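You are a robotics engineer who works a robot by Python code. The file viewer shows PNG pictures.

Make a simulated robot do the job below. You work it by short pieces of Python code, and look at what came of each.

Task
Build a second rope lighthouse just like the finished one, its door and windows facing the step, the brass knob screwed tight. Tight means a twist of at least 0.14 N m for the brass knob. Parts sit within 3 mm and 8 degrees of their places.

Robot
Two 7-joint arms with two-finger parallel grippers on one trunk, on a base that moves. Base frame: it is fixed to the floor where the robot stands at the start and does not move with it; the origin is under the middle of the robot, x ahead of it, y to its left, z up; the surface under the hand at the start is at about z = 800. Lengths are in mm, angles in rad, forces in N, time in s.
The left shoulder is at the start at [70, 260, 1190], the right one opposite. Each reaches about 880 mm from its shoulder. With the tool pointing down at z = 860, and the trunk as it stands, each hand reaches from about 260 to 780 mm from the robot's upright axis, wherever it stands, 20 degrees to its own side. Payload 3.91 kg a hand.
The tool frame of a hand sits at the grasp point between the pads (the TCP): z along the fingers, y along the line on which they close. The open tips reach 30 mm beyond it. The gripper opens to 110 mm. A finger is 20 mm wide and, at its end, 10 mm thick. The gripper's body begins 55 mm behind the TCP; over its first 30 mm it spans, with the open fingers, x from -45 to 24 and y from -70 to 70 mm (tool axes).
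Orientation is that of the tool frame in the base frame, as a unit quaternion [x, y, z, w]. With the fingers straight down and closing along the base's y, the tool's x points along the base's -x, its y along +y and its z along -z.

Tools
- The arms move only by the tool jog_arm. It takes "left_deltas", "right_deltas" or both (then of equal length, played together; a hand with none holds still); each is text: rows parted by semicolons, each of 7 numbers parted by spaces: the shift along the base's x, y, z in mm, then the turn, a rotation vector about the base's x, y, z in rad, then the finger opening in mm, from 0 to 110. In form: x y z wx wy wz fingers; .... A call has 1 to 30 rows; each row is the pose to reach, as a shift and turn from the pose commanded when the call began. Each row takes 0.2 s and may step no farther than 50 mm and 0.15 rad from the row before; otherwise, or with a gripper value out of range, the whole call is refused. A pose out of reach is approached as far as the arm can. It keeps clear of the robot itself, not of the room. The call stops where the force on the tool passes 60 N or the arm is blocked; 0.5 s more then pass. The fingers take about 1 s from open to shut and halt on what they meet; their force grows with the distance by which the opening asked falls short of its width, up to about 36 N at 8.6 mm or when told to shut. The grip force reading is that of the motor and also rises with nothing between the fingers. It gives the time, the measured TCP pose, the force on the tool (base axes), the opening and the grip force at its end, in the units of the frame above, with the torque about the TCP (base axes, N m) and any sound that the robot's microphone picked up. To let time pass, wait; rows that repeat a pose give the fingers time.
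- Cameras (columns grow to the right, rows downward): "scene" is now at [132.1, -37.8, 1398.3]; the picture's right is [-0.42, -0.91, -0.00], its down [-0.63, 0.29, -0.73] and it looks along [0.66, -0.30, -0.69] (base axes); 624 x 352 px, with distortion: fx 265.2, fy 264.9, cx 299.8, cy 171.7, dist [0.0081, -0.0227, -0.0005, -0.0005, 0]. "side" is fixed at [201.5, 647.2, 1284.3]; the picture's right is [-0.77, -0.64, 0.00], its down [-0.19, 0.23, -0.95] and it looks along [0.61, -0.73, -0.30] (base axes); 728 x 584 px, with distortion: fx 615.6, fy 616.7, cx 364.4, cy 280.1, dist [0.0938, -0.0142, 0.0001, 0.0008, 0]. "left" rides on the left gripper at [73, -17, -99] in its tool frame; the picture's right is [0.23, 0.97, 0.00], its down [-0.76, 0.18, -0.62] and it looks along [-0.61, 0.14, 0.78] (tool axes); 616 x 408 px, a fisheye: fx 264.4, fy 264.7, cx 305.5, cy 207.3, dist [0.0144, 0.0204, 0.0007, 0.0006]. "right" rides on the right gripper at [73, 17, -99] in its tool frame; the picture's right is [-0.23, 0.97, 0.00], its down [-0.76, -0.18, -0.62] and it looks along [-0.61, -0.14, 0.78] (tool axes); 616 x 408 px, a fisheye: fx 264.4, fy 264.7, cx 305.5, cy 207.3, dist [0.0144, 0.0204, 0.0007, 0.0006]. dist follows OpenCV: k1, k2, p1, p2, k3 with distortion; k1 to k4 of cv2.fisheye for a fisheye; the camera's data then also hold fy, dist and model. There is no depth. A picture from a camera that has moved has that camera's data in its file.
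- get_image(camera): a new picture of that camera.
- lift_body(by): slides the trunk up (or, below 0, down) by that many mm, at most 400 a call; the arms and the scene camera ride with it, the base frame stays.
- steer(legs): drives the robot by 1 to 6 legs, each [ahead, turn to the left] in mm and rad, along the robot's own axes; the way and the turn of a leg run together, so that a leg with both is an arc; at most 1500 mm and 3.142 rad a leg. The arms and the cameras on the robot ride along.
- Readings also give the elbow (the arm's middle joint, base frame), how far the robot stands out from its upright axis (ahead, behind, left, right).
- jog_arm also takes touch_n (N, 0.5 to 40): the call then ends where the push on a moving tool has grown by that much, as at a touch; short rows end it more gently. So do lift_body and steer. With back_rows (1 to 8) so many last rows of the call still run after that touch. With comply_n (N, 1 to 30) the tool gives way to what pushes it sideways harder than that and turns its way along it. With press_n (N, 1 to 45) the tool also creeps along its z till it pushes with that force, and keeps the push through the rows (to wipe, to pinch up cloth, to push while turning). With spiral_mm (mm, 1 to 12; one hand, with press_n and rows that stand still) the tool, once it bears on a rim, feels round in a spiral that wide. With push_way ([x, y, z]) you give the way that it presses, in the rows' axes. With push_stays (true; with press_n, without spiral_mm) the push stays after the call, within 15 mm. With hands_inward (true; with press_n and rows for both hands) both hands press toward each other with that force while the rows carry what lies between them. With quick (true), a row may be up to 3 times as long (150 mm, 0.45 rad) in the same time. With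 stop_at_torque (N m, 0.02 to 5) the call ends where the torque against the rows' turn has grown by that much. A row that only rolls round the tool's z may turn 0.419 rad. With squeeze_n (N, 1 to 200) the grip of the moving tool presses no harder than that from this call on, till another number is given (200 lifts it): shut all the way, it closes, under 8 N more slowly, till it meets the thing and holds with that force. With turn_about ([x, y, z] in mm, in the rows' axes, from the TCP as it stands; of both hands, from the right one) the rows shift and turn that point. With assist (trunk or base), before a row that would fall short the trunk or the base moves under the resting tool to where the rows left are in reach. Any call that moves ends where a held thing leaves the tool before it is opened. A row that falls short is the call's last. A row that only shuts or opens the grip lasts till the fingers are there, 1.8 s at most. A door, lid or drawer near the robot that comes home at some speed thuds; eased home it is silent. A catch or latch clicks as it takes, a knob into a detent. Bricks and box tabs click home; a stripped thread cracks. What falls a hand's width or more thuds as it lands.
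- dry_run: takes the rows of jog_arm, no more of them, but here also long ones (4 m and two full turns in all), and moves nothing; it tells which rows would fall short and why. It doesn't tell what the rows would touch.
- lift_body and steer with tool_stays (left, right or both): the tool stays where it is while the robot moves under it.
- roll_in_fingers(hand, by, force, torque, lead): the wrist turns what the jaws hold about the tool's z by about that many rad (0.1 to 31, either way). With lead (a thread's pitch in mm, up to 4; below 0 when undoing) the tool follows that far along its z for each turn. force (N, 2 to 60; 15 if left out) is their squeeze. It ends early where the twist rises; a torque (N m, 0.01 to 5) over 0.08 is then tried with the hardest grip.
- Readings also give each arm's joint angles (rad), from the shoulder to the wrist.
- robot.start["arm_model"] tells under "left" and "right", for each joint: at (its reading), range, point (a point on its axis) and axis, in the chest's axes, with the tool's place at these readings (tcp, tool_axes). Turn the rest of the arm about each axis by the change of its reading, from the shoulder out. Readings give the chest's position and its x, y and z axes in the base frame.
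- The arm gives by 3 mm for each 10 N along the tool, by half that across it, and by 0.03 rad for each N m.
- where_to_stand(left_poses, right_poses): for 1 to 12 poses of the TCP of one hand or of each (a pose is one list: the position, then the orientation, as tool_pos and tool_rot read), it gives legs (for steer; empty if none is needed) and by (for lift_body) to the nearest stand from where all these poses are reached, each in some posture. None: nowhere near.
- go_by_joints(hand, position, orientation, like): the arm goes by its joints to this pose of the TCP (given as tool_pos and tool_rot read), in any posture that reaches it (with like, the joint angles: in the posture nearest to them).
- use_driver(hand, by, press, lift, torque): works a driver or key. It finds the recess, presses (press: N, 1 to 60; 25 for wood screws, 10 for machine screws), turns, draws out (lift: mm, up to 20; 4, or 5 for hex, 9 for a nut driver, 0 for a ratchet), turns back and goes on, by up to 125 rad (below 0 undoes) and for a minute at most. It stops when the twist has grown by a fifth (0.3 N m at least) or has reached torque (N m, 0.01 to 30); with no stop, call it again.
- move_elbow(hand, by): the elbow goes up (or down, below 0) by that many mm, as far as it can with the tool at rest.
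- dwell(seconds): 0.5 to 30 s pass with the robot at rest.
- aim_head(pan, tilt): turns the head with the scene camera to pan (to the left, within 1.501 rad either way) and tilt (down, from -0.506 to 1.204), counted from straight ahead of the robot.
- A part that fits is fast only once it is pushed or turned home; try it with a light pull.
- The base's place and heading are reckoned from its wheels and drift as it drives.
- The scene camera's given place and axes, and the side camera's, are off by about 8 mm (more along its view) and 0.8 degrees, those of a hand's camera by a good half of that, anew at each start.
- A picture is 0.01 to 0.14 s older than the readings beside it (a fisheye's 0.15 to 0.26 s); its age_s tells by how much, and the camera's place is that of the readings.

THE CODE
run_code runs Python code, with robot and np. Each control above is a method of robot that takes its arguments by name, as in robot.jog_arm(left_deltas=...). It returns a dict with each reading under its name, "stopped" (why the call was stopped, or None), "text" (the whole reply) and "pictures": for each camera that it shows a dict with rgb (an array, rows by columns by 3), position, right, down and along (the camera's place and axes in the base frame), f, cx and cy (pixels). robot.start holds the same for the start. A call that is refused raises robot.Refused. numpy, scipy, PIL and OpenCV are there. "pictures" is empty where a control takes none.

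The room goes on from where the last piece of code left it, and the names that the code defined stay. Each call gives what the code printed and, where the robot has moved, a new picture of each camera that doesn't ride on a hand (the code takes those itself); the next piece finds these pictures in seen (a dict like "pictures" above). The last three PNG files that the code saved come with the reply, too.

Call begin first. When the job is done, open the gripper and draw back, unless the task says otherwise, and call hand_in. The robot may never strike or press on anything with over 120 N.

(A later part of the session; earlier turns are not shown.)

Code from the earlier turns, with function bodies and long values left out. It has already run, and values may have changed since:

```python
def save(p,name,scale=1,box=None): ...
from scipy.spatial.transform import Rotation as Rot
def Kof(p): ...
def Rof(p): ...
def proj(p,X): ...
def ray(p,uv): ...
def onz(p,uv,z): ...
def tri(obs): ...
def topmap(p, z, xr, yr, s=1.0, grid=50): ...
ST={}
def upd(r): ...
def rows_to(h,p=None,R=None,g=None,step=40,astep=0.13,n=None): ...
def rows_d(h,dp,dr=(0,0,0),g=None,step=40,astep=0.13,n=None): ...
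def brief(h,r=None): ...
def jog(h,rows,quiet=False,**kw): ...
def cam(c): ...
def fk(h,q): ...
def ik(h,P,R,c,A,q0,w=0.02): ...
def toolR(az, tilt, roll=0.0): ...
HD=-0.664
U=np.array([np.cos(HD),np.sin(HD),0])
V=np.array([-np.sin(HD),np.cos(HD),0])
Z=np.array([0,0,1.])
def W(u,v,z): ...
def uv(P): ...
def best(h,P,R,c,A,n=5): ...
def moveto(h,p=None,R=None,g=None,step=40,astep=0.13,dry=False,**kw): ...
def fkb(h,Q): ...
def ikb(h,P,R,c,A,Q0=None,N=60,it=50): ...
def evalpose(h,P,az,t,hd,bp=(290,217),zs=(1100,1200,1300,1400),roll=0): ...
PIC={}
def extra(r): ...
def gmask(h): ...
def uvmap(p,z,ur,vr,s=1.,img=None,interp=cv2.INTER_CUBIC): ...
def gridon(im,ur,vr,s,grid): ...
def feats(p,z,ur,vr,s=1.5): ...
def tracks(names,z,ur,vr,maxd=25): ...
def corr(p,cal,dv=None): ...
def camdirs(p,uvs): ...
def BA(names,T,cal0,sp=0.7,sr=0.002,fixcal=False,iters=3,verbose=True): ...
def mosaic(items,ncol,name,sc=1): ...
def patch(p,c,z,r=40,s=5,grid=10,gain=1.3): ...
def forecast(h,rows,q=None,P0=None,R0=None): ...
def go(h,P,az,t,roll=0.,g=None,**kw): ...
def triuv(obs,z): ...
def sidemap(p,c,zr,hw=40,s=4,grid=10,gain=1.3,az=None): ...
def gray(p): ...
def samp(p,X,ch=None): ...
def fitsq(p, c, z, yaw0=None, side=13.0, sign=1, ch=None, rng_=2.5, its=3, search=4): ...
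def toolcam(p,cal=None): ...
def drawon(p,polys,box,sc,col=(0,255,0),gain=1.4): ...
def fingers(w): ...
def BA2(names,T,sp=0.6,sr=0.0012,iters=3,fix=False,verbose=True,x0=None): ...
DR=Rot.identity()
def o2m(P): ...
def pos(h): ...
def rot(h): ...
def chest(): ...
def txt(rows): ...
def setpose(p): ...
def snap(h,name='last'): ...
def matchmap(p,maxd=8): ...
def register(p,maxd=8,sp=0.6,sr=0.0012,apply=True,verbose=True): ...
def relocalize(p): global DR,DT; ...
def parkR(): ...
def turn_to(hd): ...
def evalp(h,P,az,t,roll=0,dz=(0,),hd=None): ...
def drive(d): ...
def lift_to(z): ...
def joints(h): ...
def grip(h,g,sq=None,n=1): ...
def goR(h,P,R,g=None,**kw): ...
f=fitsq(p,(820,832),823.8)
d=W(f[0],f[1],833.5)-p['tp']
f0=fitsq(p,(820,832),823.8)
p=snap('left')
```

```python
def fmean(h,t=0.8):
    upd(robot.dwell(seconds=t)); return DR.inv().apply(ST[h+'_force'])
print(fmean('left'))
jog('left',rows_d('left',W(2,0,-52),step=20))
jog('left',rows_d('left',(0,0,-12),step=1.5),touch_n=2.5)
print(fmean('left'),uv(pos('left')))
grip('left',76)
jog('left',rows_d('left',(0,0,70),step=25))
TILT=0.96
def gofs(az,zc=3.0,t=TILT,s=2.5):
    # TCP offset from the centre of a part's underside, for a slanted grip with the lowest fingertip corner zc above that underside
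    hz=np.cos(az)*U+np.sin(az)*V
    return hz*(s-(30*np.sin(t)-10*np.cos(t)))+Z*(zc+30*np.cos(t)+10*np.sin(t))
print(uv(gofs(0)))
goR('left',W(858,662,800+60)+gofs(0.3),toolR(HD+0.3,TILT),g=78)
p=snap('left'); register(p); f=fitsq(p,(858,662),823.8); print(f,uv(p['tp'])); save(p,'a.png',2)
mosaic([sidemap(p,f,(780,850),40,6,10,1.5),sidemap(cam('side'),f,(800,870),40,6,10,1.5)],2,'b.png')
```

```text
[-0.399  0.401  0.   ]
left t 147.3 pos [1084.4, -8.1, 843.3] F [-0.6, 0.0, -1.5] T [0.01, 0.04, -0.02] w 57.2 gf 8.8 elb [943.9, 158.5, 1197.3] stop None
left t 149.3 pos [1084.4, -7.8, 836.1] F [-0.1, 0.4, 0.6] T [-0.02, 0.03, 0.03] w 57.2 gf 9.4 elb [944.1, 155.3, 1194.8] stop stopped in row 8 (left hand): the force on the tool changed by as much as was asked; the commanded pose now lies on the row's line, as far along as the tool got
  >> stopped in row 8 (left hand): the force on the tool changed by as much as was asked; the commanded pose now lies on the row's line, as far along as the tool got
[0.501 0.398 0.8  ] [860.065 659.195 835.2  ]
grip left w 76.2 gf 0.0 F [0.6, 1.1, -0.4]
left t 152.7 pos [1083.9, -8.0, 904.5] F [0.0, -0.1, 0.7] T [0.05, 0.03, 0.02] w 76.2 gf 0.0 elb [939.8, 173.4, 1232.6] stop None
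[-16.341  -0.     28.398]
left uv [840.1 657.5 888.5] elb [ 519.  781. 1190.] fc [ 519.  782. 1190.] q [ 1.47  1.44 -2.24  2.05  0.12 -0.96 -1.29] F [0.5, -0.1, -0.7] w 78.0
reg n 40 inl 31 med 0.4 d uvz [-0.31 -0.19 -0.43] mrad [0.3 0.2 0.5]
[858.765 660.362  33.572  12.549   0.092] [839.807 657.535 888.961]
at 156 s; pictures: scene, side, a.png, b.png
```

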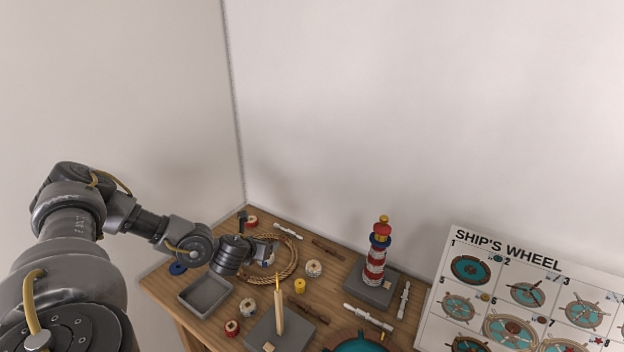

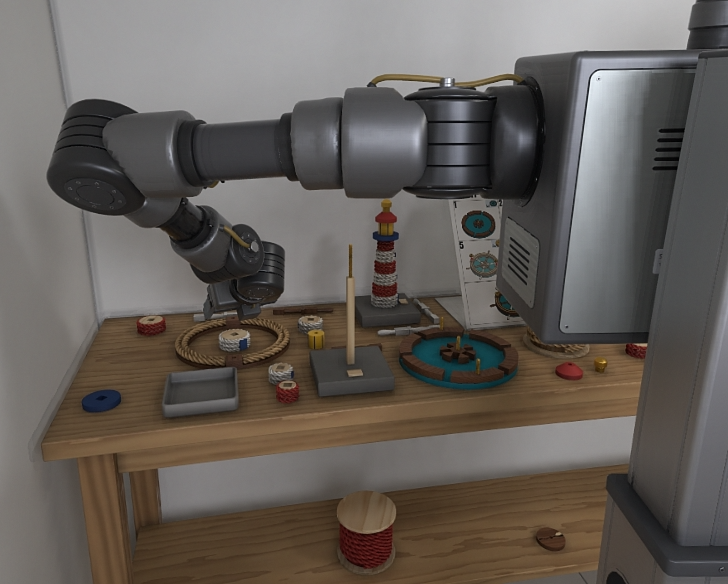

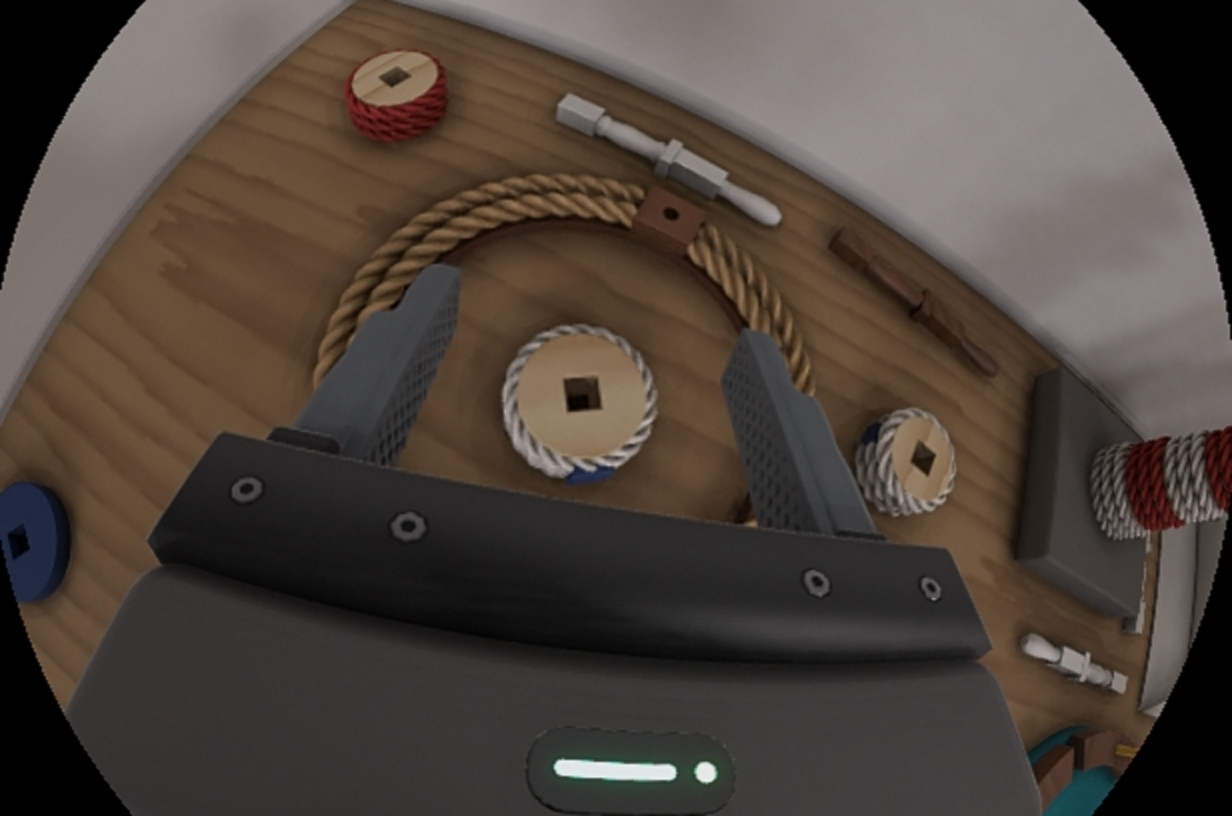

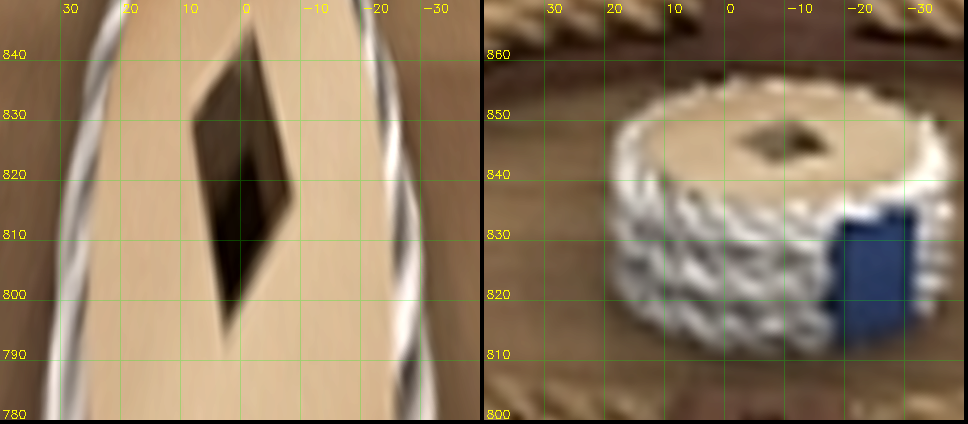

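```python
def pick_slant(h,f,az,z0=800,zc=3.0,sq=10,t=TILT):
    p=PIC['last']; d=W(f[0],f[1],z0)+gofs(az,zc,t)-p['tp']
    dr=(toolR(HD+az,t)*p['tR'].inv()).as_rotvec()
    r=jog(h,rows_d(h,d+Z*12,dr,step=20),quiet=True)
    p=snap(h); f=fitsq(p,f,z0+23.8,np.radians(f[2])); d=W(f[0],f[1],z0)+gofs(az,zc,t)-p['tp']; print('ring',f,'d',uv(d))
    r=jog(h,rows_d(h,d,step=3),touch_n=3,quiet=True)
    if r['stopped']: raise RuntimeError('touch')
    return f
f=pick_slant('left',f,0.3)
p=snap('left'); f=fitsq(p,f,823.8,np.radians(f[2])); print(f,uv(p['tp']), p['tR'].inv().apply(W(f[0],f[1],812)-p['tp']))
grip('left',0,10)
p=snap('left','g1'); f=fitsq(p,f,823.8,np.radians(f[2])); print(f,uv(p['tp']), p['tR'].inv().apply(W(f[0],f[1],812)-p['tp'])); save(p,'a.png',2)
```

```text
ring [859.318 660.516  34.622  12.611   0.081] d [ -0.758   0.433 -12.398]
[859.729 661.551  33.559  12.707   0.07 ] [844.266 657.177 828.74 ] [-4.467  0.37  22.768]
grip left w 56.6 gf 8.2 F [0.2, 0.5, 0.3]
[859.852 661.496  33.702  12.684   0.079] [844.213 657.059 828.726] [-4.341  0.372 22.914]
at 162 s; pictures: scene, side, a.png
```

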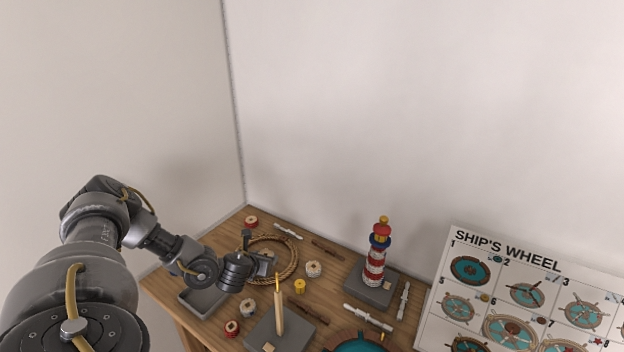

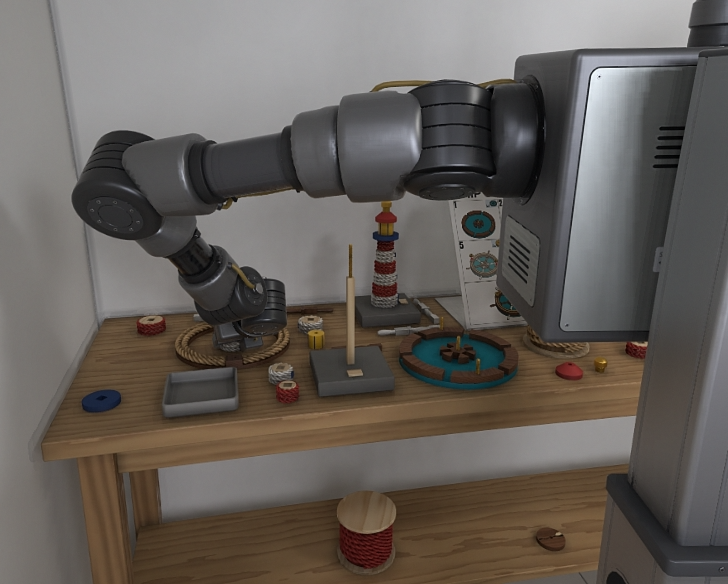

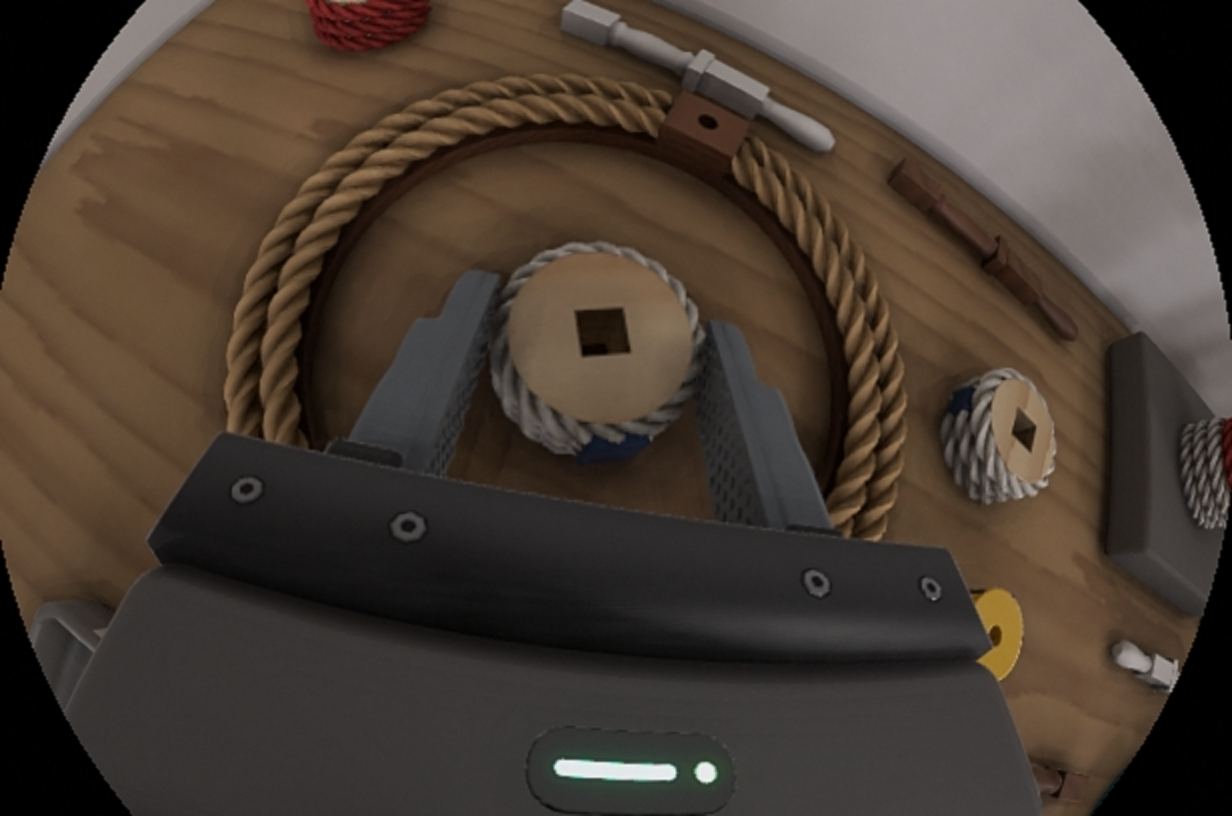

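```python
HELD={}
def set_held(h,p,f,z0,hgt=23.8,yaw=None):
    yaw=f[2] if yaw is None else yaw
    Rr=Rot.from_rotvec([0,0,HD+np.radians(yaw)])
    HELD[h]={'t':p['tR'].inv().apply(W(f[0],f[1],z0)-p['tp']),'R':p['tR'].inv()*Rr,'h':hgt}
    print('held',HELD[h]['t'])
def ringcam(p):
    # the picture's camera, seen from the held part (axes as the u,v,z map, origin under its middle)
    H=HELD[p['hand']]; tc=toolcam(p); Ri=Rot.from_rotvec([0,0,HD])*H['R'].inv(); q=dict(tc)
    q['position']=Ri.apply(tc['position']-H['t'])
    for k in('right','down','along'): q[k]=Ri.apply(tc[k])
    return q
def inhand(p,**kw): return fitsq(ringcam(p),(0,0),HELD[p['hand']]['h'],0.,**kw)
set_held('left',p,f,800); print(inhand(p))
jog('left',rows_d('left',(0,0,110),step=20))
p=snap('left'); print(inhand(p),ST['left_width'])
lift_to(1400)
def chestpose(h,P,az,t,**kw):
    c,A=chest(); return goR(h,c+A@np.array(P,float),Rot.from_matrix(A)*toolR(az,t),**kw)
chestpose('left',(540,130,-260),-0.5,TILT)
drive(-58)
turn_to(-0.3)
p=snap('left'); relocalize(p); register(p); print(inhand(p),uv(p['tp'])); save(p,'a.png',2)
```

```text
held [-14.16    0.392  29.813]
[ 0.    -0.    -0.    12.684  0.079]
left t 164.0 pos [1067.3, -4.2, 939.4] F [0.6, -0.6, -1.2] T [-0.04, 0.03, 0.02] w 56.6 gf 7.9 elb [875.2, 316.4, 1201.6] stop None
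[-0.07   0.036  0.038 12.768  0.101] 56.6
trunk [335.8, -41.1, 1397.8] None L [ 845.  656. 1120.] R [ 717. -188. 1278.]
left uv [ 841.4  228.2 1137.4] elb [ 727.  606. 1357.] fc [ 725.  606. 1359.] q [ 1.46  0.72 -1.87  2.2  -0.4  -0.94 -1.19] F [0.3, 0.2, -0.2] w 56.6
[292.9, 2.7, -0.805] None [ 229.  185. 1402.]
[298.6, 4.7, -0.293] None [584.0, 284.0, 562.0, 558.0] L [ 687.  500. 1138.] R [ 781.   76. 1279.]
reg n 91 inl 53 med 0.62 d uvz [ 0.01 -1.94  0.41] mrad [-0.2 -0.2  2.5]
DR 0.0011 DT [0.9 1.  0. ]
reg n 73 inl 57 med 0.35 d uvz [-0.01 -0.01  0.4 ] mrad [-0.2 -0.1  0.1]
[-0.156  0.016  0.16  12.777  0.105] [ 687.394  498.014 1137.802]
at 175 s; pictures: scene, side, a.png
```

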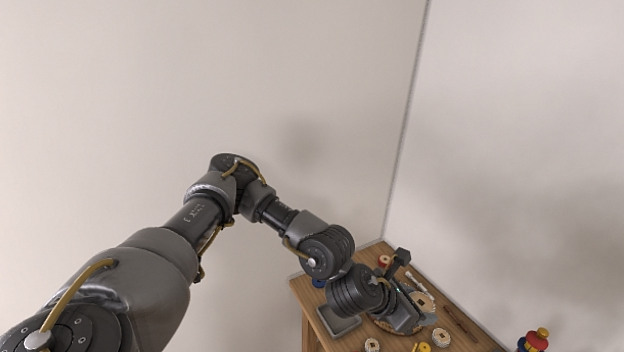

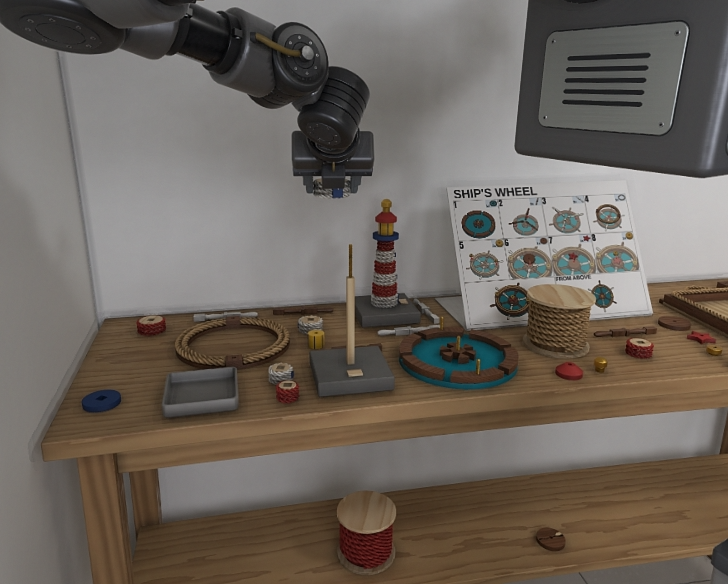

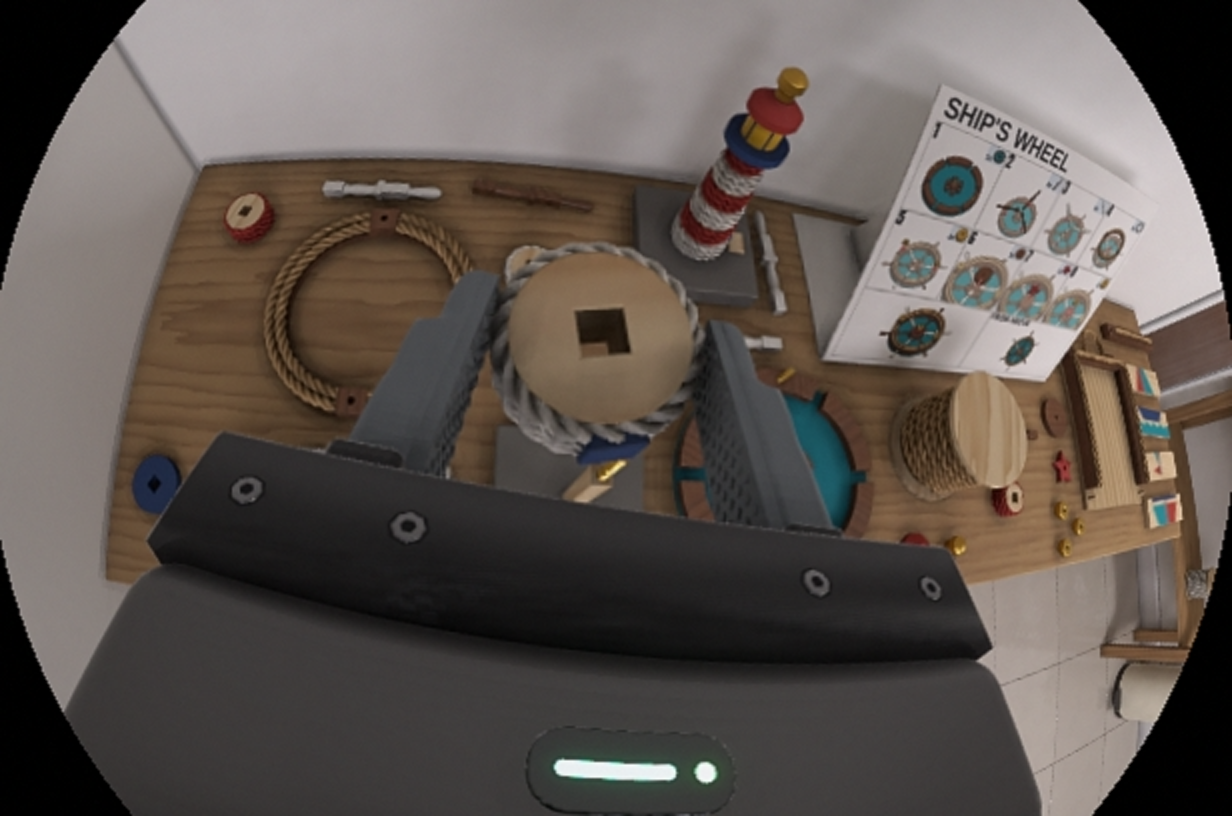

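```python
POST=np.array([692.0,469.3]);PYAW=-0.2
def partpose(p):
    H=HELD[p['hand']]; P=p['tp']+p['tR'].apply(H['t']); R=p['tR']*H['R']*Rot.from_rotvec([0,0,-HD]); return P,R
def report(p):
    P,R=partpose(p); rv=R.as_rotvec(); print('part uvz',uv(P).round(2),'err',(uv(P)[:2]-POST).round(2),'rot(u,v,z) deg',np.degrees(uv(rv)).round(2))
def align(p,z,yaw=None,xy=None,step=30,**kw):
    h=p['hand']; H=HELD[h]; yaw=PYAW if yaw is None else yaw; xy=POST if xy is None else xy
    Rt=Rot.from_rotvec([0,0,HD+np.radians(yaw)])*H['R'].inv(); Pt=W(xy[0],xy[1],z)-Rt.apply(H['t'])
    d=Pt-p['tp']; dR=Rt*p['tR'].inv()
    return goR(h,pos(h)+d,dR*rot(h),step=step,**kw)
def postwire(z0=978):
    a=np.radians(PYAW); e1=np.cos(a)*U+np.sin(a)*V; e2=np.cross(Z,e1); C=W(POST[0],POST[1],0)
    sq=lambda r,z:[C+z*Z+r*(s1*e1+s2*e2) for s1,s2 in((1,1),(1,-1),(-1,-1),(-1,1),(1,1))]
    circ=lambda r,z:[C+z*Z+r*(np.cos(t)*e1+np.sin(t)*e2) for t in np.linspace(0,2*np.pi,17)]
    return [sq(60,826),sq(6,826),sq(5.8,z0),circ(2.9,1031.5)]
align(p,1043)
p=snap('left'); register(p); report(p)
a=drawon(p,postwire(),(230,100,380,260),5)
align(p,1010,step=6,touch_n=2.5)
p=snap('left'); register(p); report(p); print(inhand(p))
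mosaic([a,drawon(p,postwire(),(230,100,380,260),5)],2,'a.png')
```

```text
left uv [ 675.9  473.9 1070.7] elb [ 379.  768. 1294.] fc [ 380.  768. 1296.] q [ 1.23  0.74 -1.87  2.1  -0.06 -0.8  -1.67] F [0.2, -0.2, -0.2] w 56.6
reg n 109 inl 84 med 0.41 d uvz [ 0.76 -0.17  0.33] mrad [-1.7 -0.1 -0.5]
part uvz [ 692.45  469.45 1043.24] err [0.45 0.15] rot(u,v,z) deg [-0.06  0.15  0.05]
left uv [ 675.2  474.1 1037.8] elb [ 376.  761. 1270.] fc [ 373.  761. 1267.] q [ 1.15  0.72 -1.9   2.03  0.06 -0.75 -1.78] F [0.9, -0.1, 0.0] w 56.6
reg n 112 inl 85 med 0.4 d uvz [ 0.9  -0.42  0.54] mrad [-1.2 -1.4 -1.2]
part uvz [ 691.74  469.78 1009.02] err [-0.26  0.48] rot(u,v,z) deg [-0.1   0.1  -0.43]
[-0.037 -0.014  0.158 12.656  0.186]
at 179 s; pictures: scene, side, a.png
```

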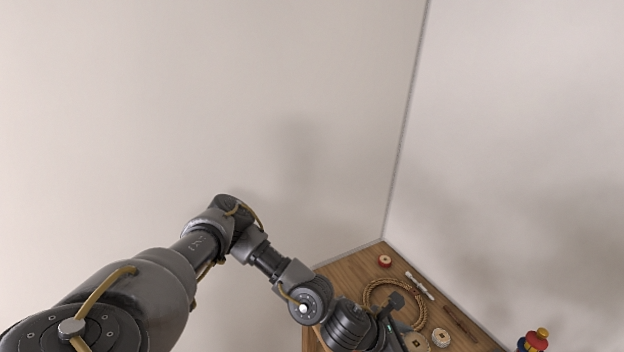

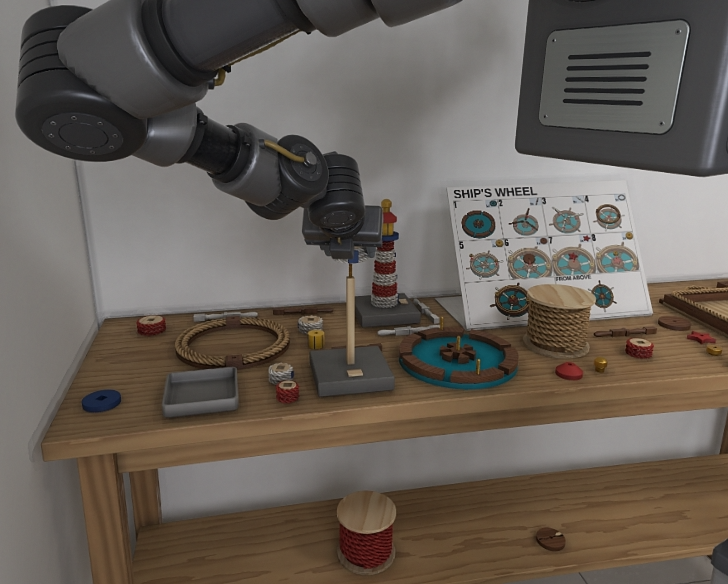

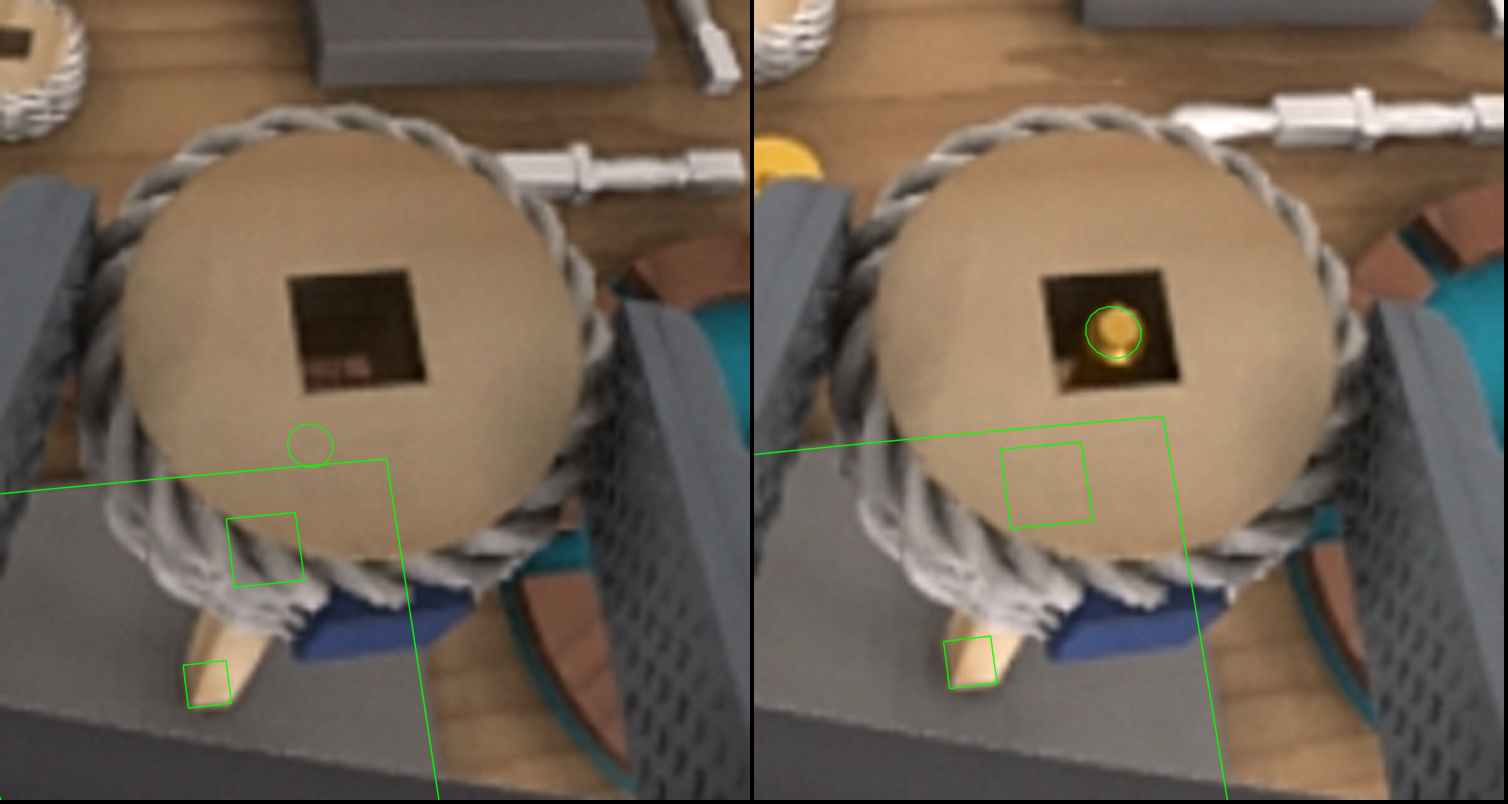

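```python
a=patch(ringcam(p),(0,0),1033-uv(partpose(p)[0])[2],12,20,2,1.5)
align(p,982,step=6,touch_n=2.5)
p=snap('left'); register(p); report(p); print(inhand(p))
b=patch(ringcam(p),(0,0),1033-uv(partpose(p)[0])[2],12,20,2,1.5)
mosaic([a,b],2,'a.png'); save(drawon(p,postwire(),(230,80,380,260),5),'b.png')
```

```text
left uv [ 676.4  475.  1012.7] elb [ 374.  758. 1252.] fc [ 372.  753. 1252.] q [ 1.1   0.7  -1.91  1.97  0.13 -0.71 -1.85] F [0.3, -0.4, 0.6] w 56.6
reg n 109 inl 78 med 0.45 d uvz [ 0.69  0.13 -0.08] mrad [-0.4 -1.1 -0.4]
part uvz [692.42 469.16 983.65] err [ 0.42 -0.14] rot(u,v,z) deg [-0.07  0.14 -0.4 ]
[-0.038 -0.089 -0.082 12.774  0.418]
at 181 s; pictures: scene, side, a.png, b.png
```

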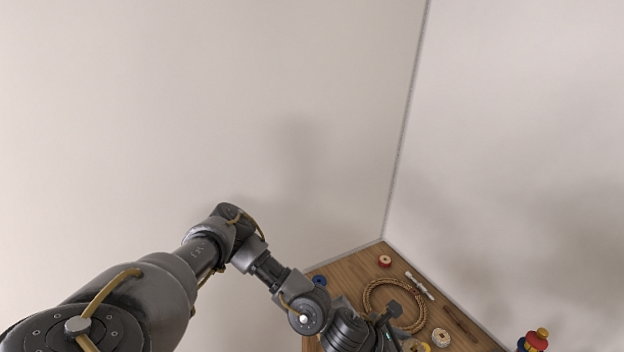

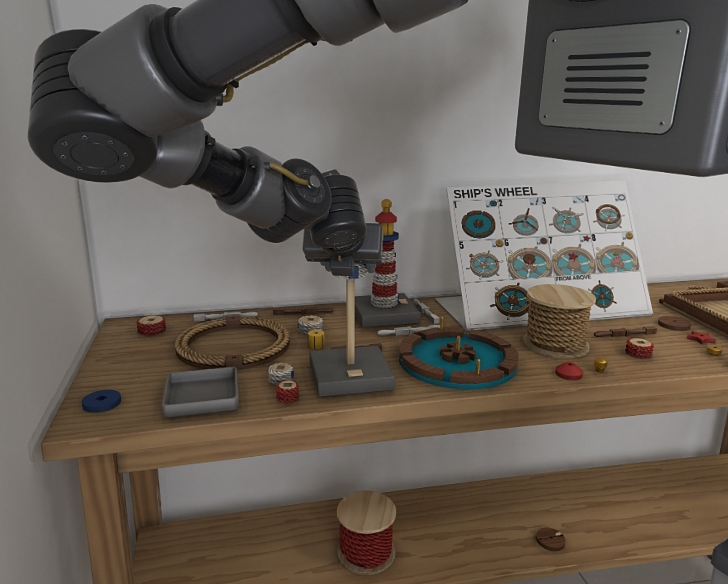

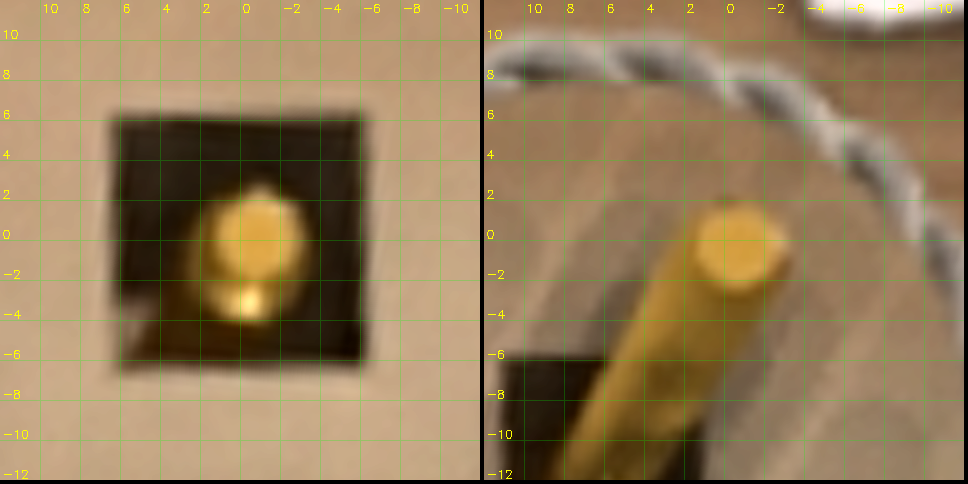

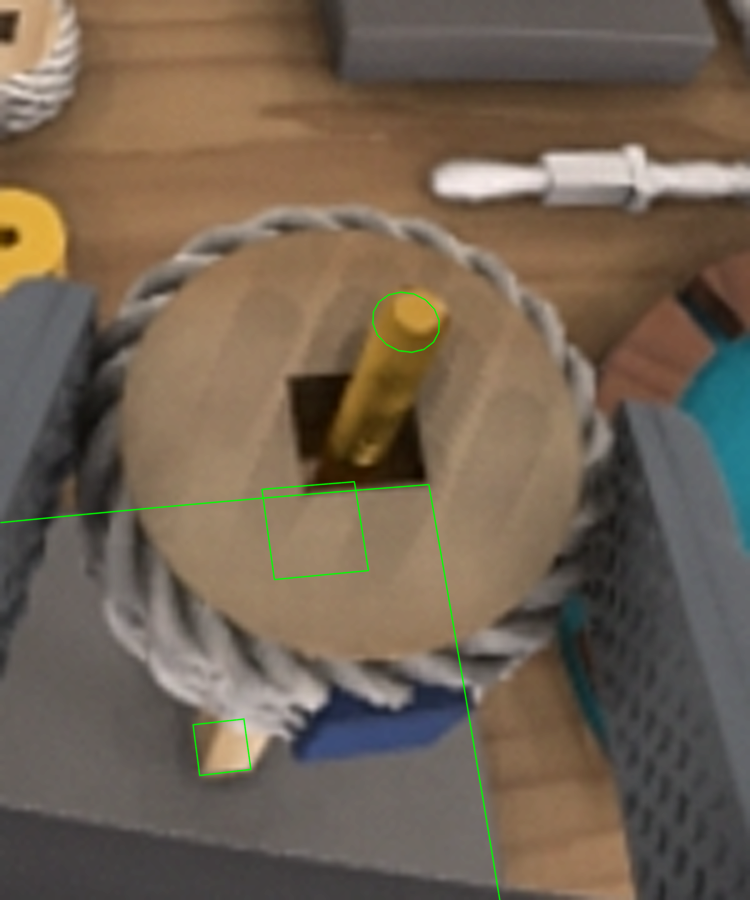

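```python
POST=np.array([692.0,468.8])
def fuv(h,t=0.8):
    upd(robot.dwell(seconds=t)); return uv(DR.inv().apply(ST[h+'_force']))
F0=fuv('left',1.5); print('F0',F0)
jog('left',rows_d('left',W(-0.3,-0.45,-1)),quiet=True)
r=jog('left',rows_d('left',(0,0,-18),step=1.5),touch_n=2.5)
print(fuv('left',1.5)-F0)
p=snap('left'); register(p); report(p); print(inhand(p))
mosaic([patch(ringcam(p),(0,0),1033-uv(partpose(p)[0])[2],12,20,2,1.5),drawon(p,postwire(),(230,60,380,260),4)],2,'a.png')
```

```text
F0 [-0.148 -0.623 -0.6  ]
left t 185.6 pos [825.0, -42.9, 992.9] F [1.2, 1.0, 0.1] T [0.05, 0.02, -0.01] w 56.6 gf 7.9 elb [753.6, 363.1, 1237.6] stop None
[0.227 0.685 1.4  ]
reg n 108 inl 70 med 0.51 d uvz [0.1  0.51 1.05] mrad [-0.9 -0.5 -0.8]
part uvz [691.76 468.36 963.9 ] err [-0.24 -0.44] rot(u,v,z) deg [ 0.41 -0.08 -0.37]
[-0.021 -0.054  0.687 12.808  0.524]
at 188 s; pictures: scene, side, a.png
```

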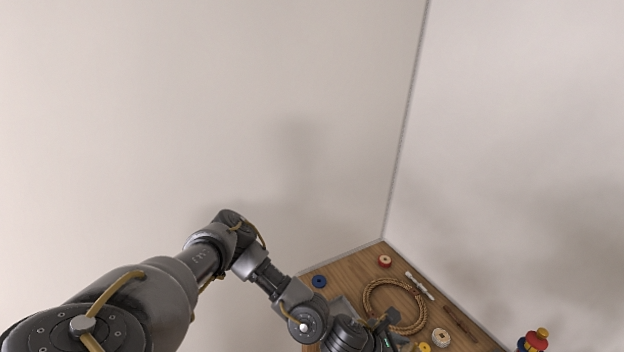

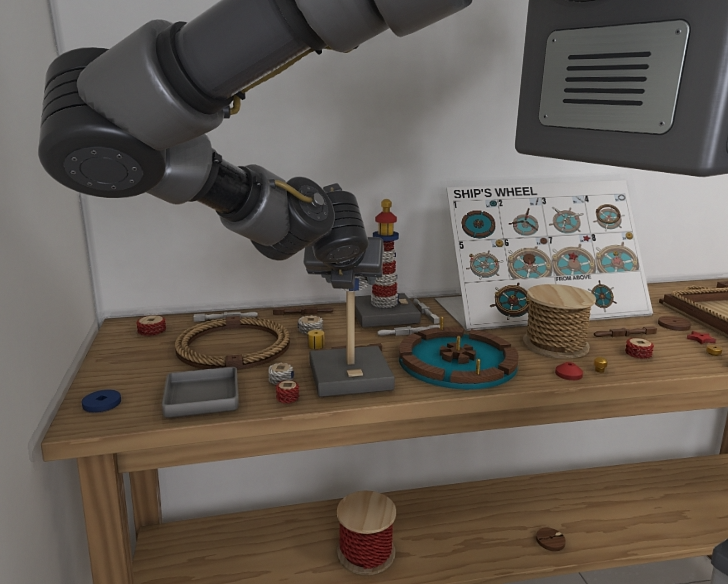

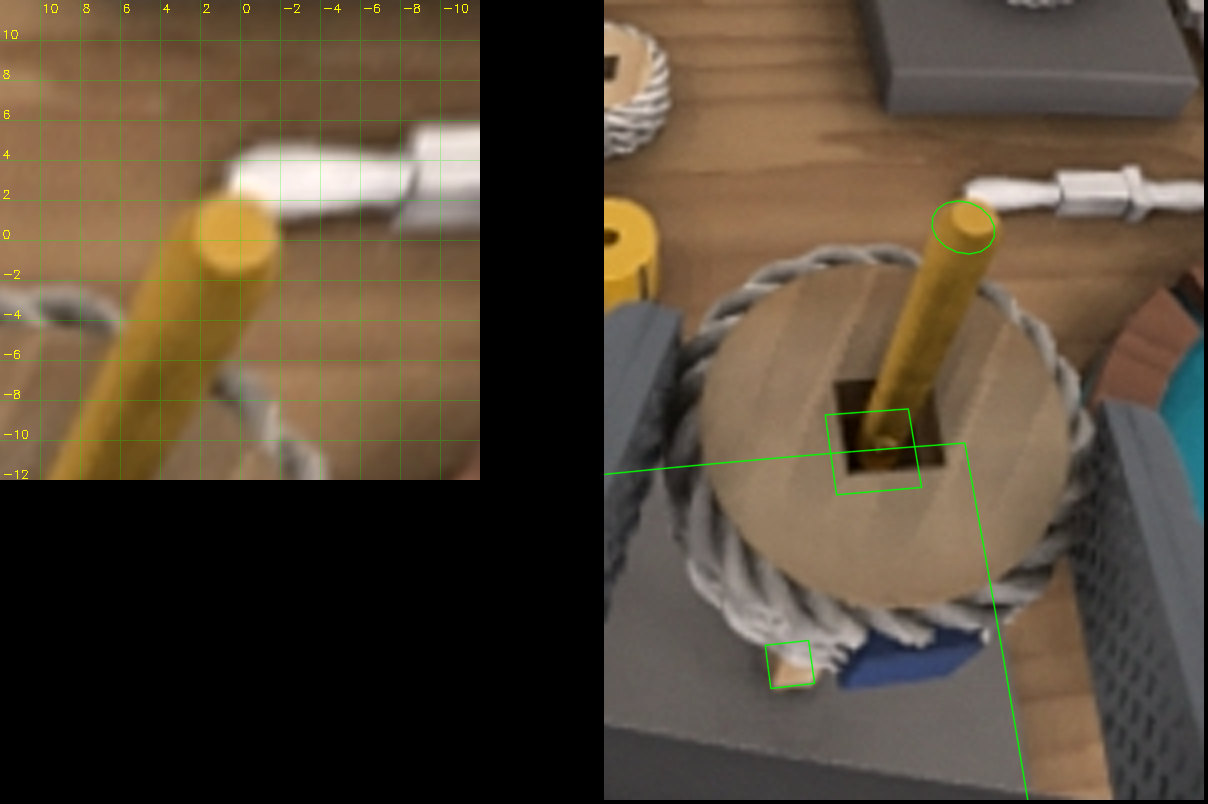

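```python
def slide(h,zend,seg=28,tn=3.0):
    p=PIC['last']
    for k in range(12):
        P,R=partpose(p); z=P[2]
        if z<zend+1: break
        dz=min(seg,z-zend); e=uv(P)[:2]-POST
        d=W(*(-0.5*np.clip(e,-1,1)),-dz); dr=0.5*(Rot.from_rotvec([0,0,np.radians(PYAW)])*R.inv()).as_rotvec()
        r=jog(h,rows_d(h,d,dr,step=3),touch_n=tn,quiet=True)
        F=fuv(h,0.8)-F0; p=snap(h); register(p,verbose=False); report(p); print('   dF',F.round(1))
        if r['stopped']: break
    return p
p=slide('left',832)
print(inhand(p)); save(p,'a.png',2)
```

```text
left t 188.8 pos [825.0, -42.1, 989.9] F [0.7, -0.3, -0.1] T [0.0, 0.03, 0.03] w 56.6 gf 7.8 elb [752.1, 361.9, 1235.4] stop stopped in row 3 (left hand): the force on the tool changed by as much as was asked; the commanded pose now lies on the row's line, as far along as the tool got
  >> stopped in row 3 (left hand): the force on the tool changed by as much as was asked; the commanded pose now lies on the row's line, as far along as the tool got
part uvz [691.67 468.3  961.84] err [-0.33 -0.5 ] rot(u,v,z) deg [ 0.39 -0.14 -0.36]
   dF [-0.1  0.2  0.1]
[-0.066 -0.025 -0.047 12.833  0.55 ]
at 190 s; pictures: scene, side, a.png
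```

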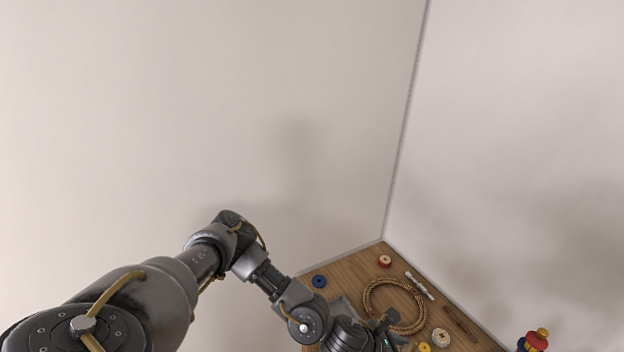

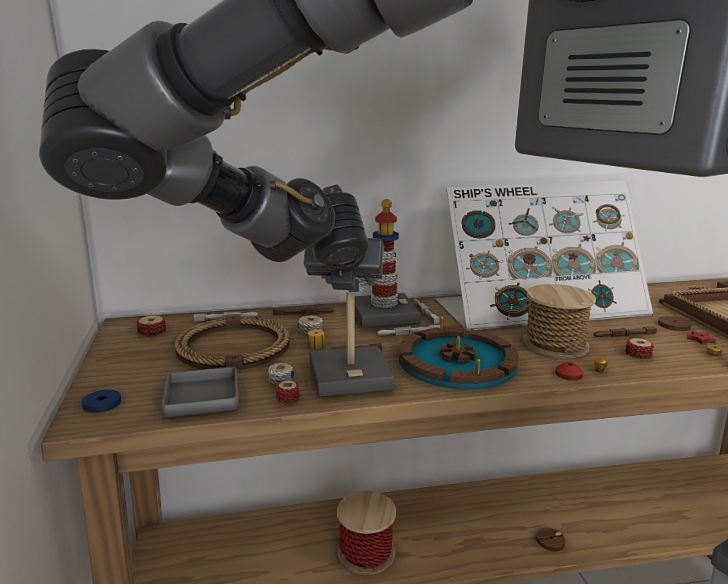

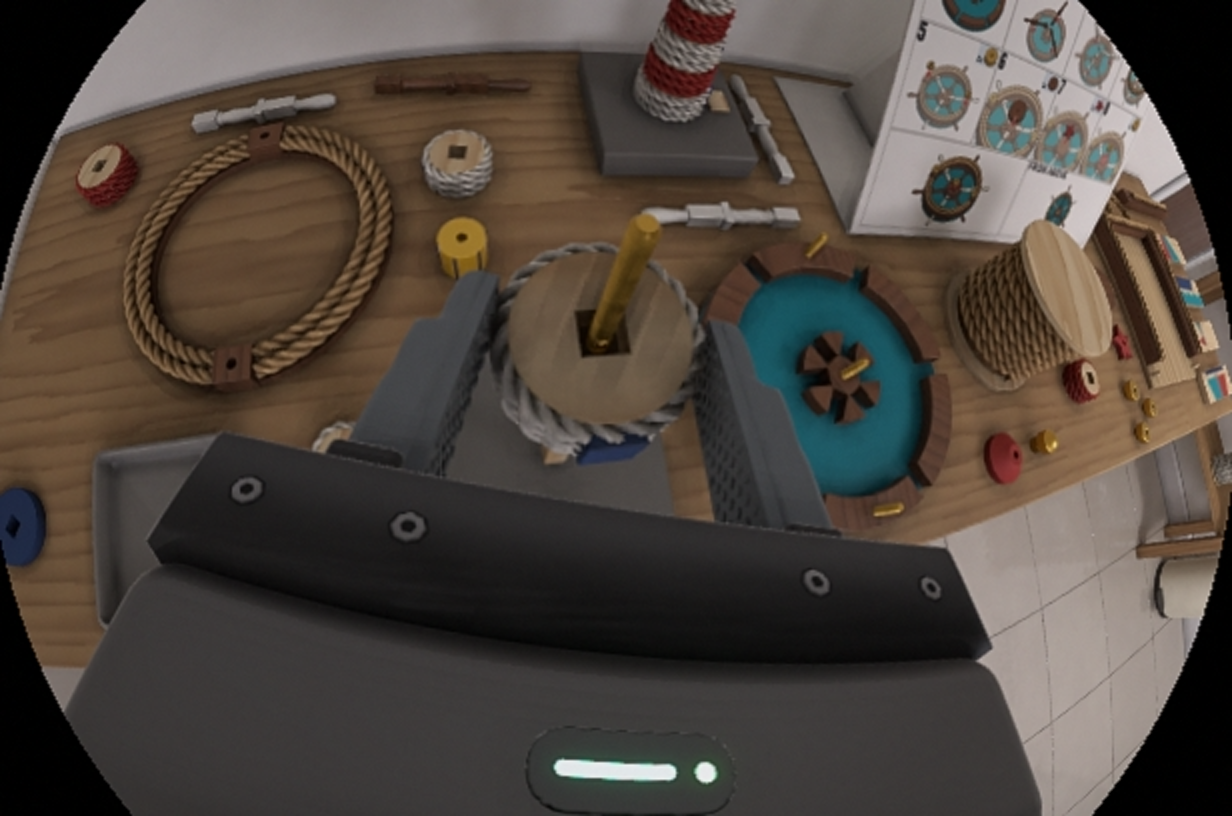

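```python
jog('left',rows_d('left',W(0.25,0.4,0),-0.5*np.radians(0.39)*U),quiet=True)
print(fuv('left',1.0)-F0)
r=jog('left',rows_d('left',(0,0,-10),step=1),touch_n=4)
print(fuv('left',1.0)-F0)
p=snap('left'); register(p); report(p); print(inhand(p))
mosaic([patch(ringcam(p),(0,0),23.8,12,20,2,1.5),drawon(p,postwire(),(230,60,380,260),4)],2,'a.png')
```

```text
[-0.131 -0.483  0.6  ]
left t 193.8 pos [825.2, -42.2, 979.5] F [0.4, 0.1, 0.0] T [0.0, -0.04, -0.02] w 56.6 gf 8.0 elb [750.9, 361.2, 1230.8] stop None
[-1.142  1.138 -0.5  ]
reg n 103 inl 68 med 0.42 d uvz [-0.13  0.56 -0.42] mrad [ 1.3 -0.3 -0.8]
part uvz [691.99 468.36 951.1 ] err [-0.01 -0.44] rot(u,v,z) deg [-0.29 -0.3  -0.38]
[-0.014 -0.334  2.024 13.834  0.547]
at 195 s; pictures: scene, side, a.png
```

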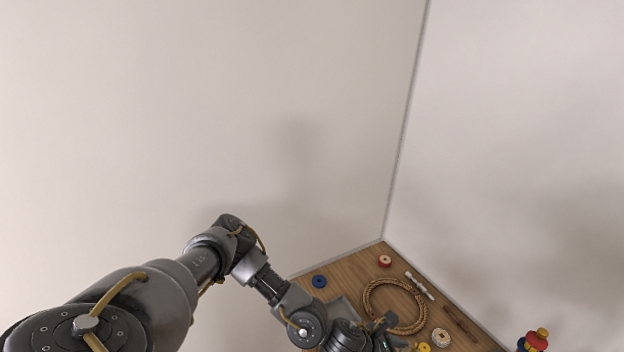

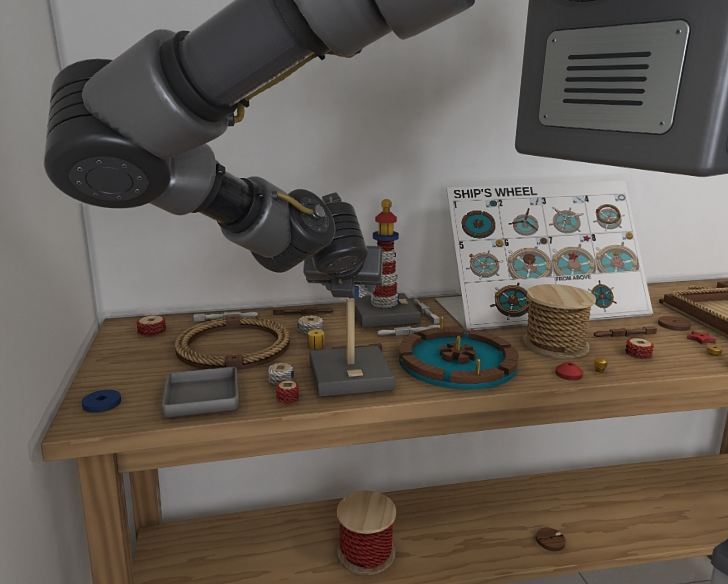

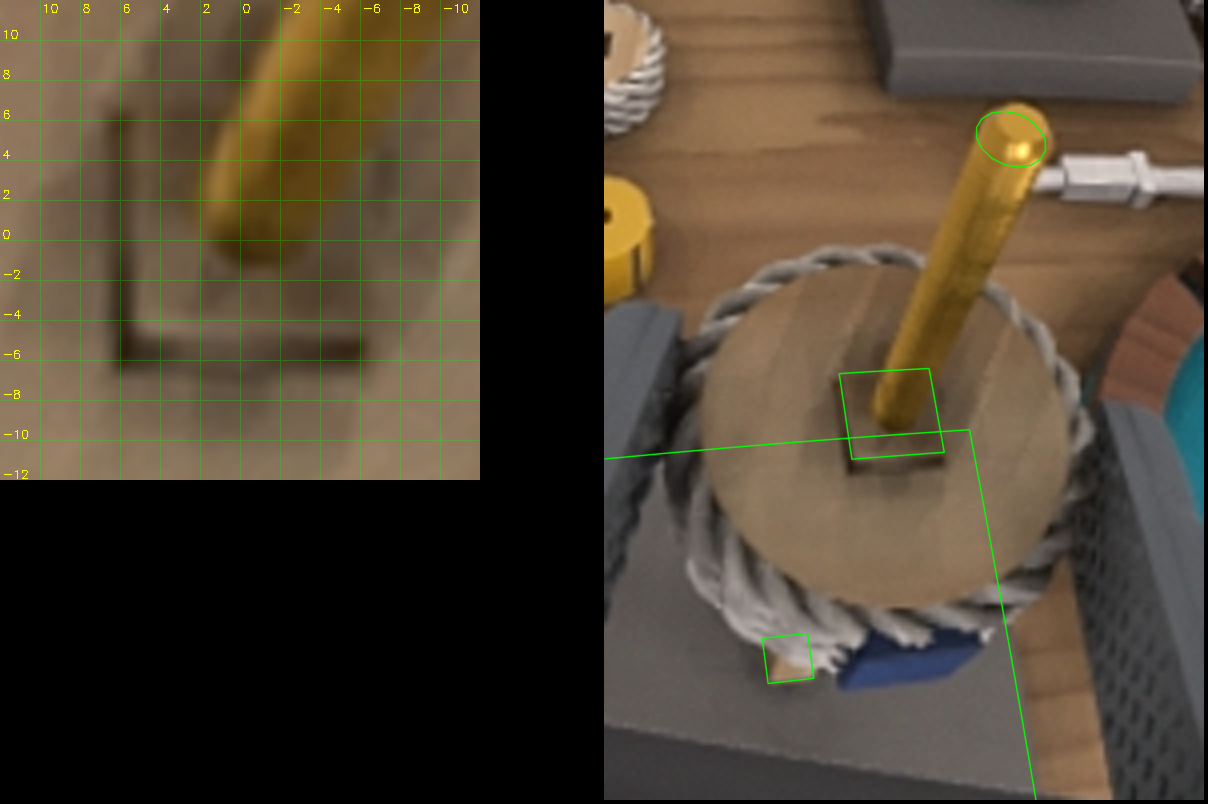

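```python
def slide(h,zend,seg=28,tn=4.0,step=2.0):
    p=PIC['last']
    for k in range(12):
        P,R=partpose(p); z=P[2]
        if z<zend+1.5: break
        dz=min(seg,z-zend); e=uv(P)[:2]-POST
        d=W(*(-0.4*np.clip(e,-1,1)),-dz); dr=0.4*(Rot.from_rotvec([0,0,np.radians(PYAW)])*R.inv()).as_rotvec()
        r=jog(h,rows_d(h,d,dr,step=step),touch_n=tn,quiet=True)
        F=fuv(h,0.8)-F0; p=snap(h); register(p,verbose=False); report(p); print('   dF',F.round(1))
        if r['stopped']: break
    return p
p=slide('left',832)
save(p,'a.png',2)
```

```text
part uvz [692.12 468.81 923.08] err [0.12 0.01] rot(u,v,z) deg [-0.28 -0.27 -0.36]
   dF [-0.7  0.1  0.8]
part uvz [691.74 469.25 895.81] err [-0.26  0.45] rot(u,v,z) deg [-0.08  0.17 -0.33]
   dF [-0.1  0.7  0. ]
part uvz [692.1  468.94 866.77] err [0.1  0.14] rot(u,v,z) deg [ 0.16  0.07 -0.08]
   dF [ 0.   0.3 -0.4]
part uvz [691.79 468.5  839.16] err [-0.21 -0.3 ] rot(u,v,z) deg [0.19 0.13 0.  ]
   dF [-0.8  1.9  0.2]
part uvz [691.98 468.03 832.67] err [-0.02 -0.77] rot(u,v,z) deg [ 0.28  0.13 -0.06]
   dF [ 0.5  1.  -0.3]
at 217 s; pictures: scene, side, a.png
```

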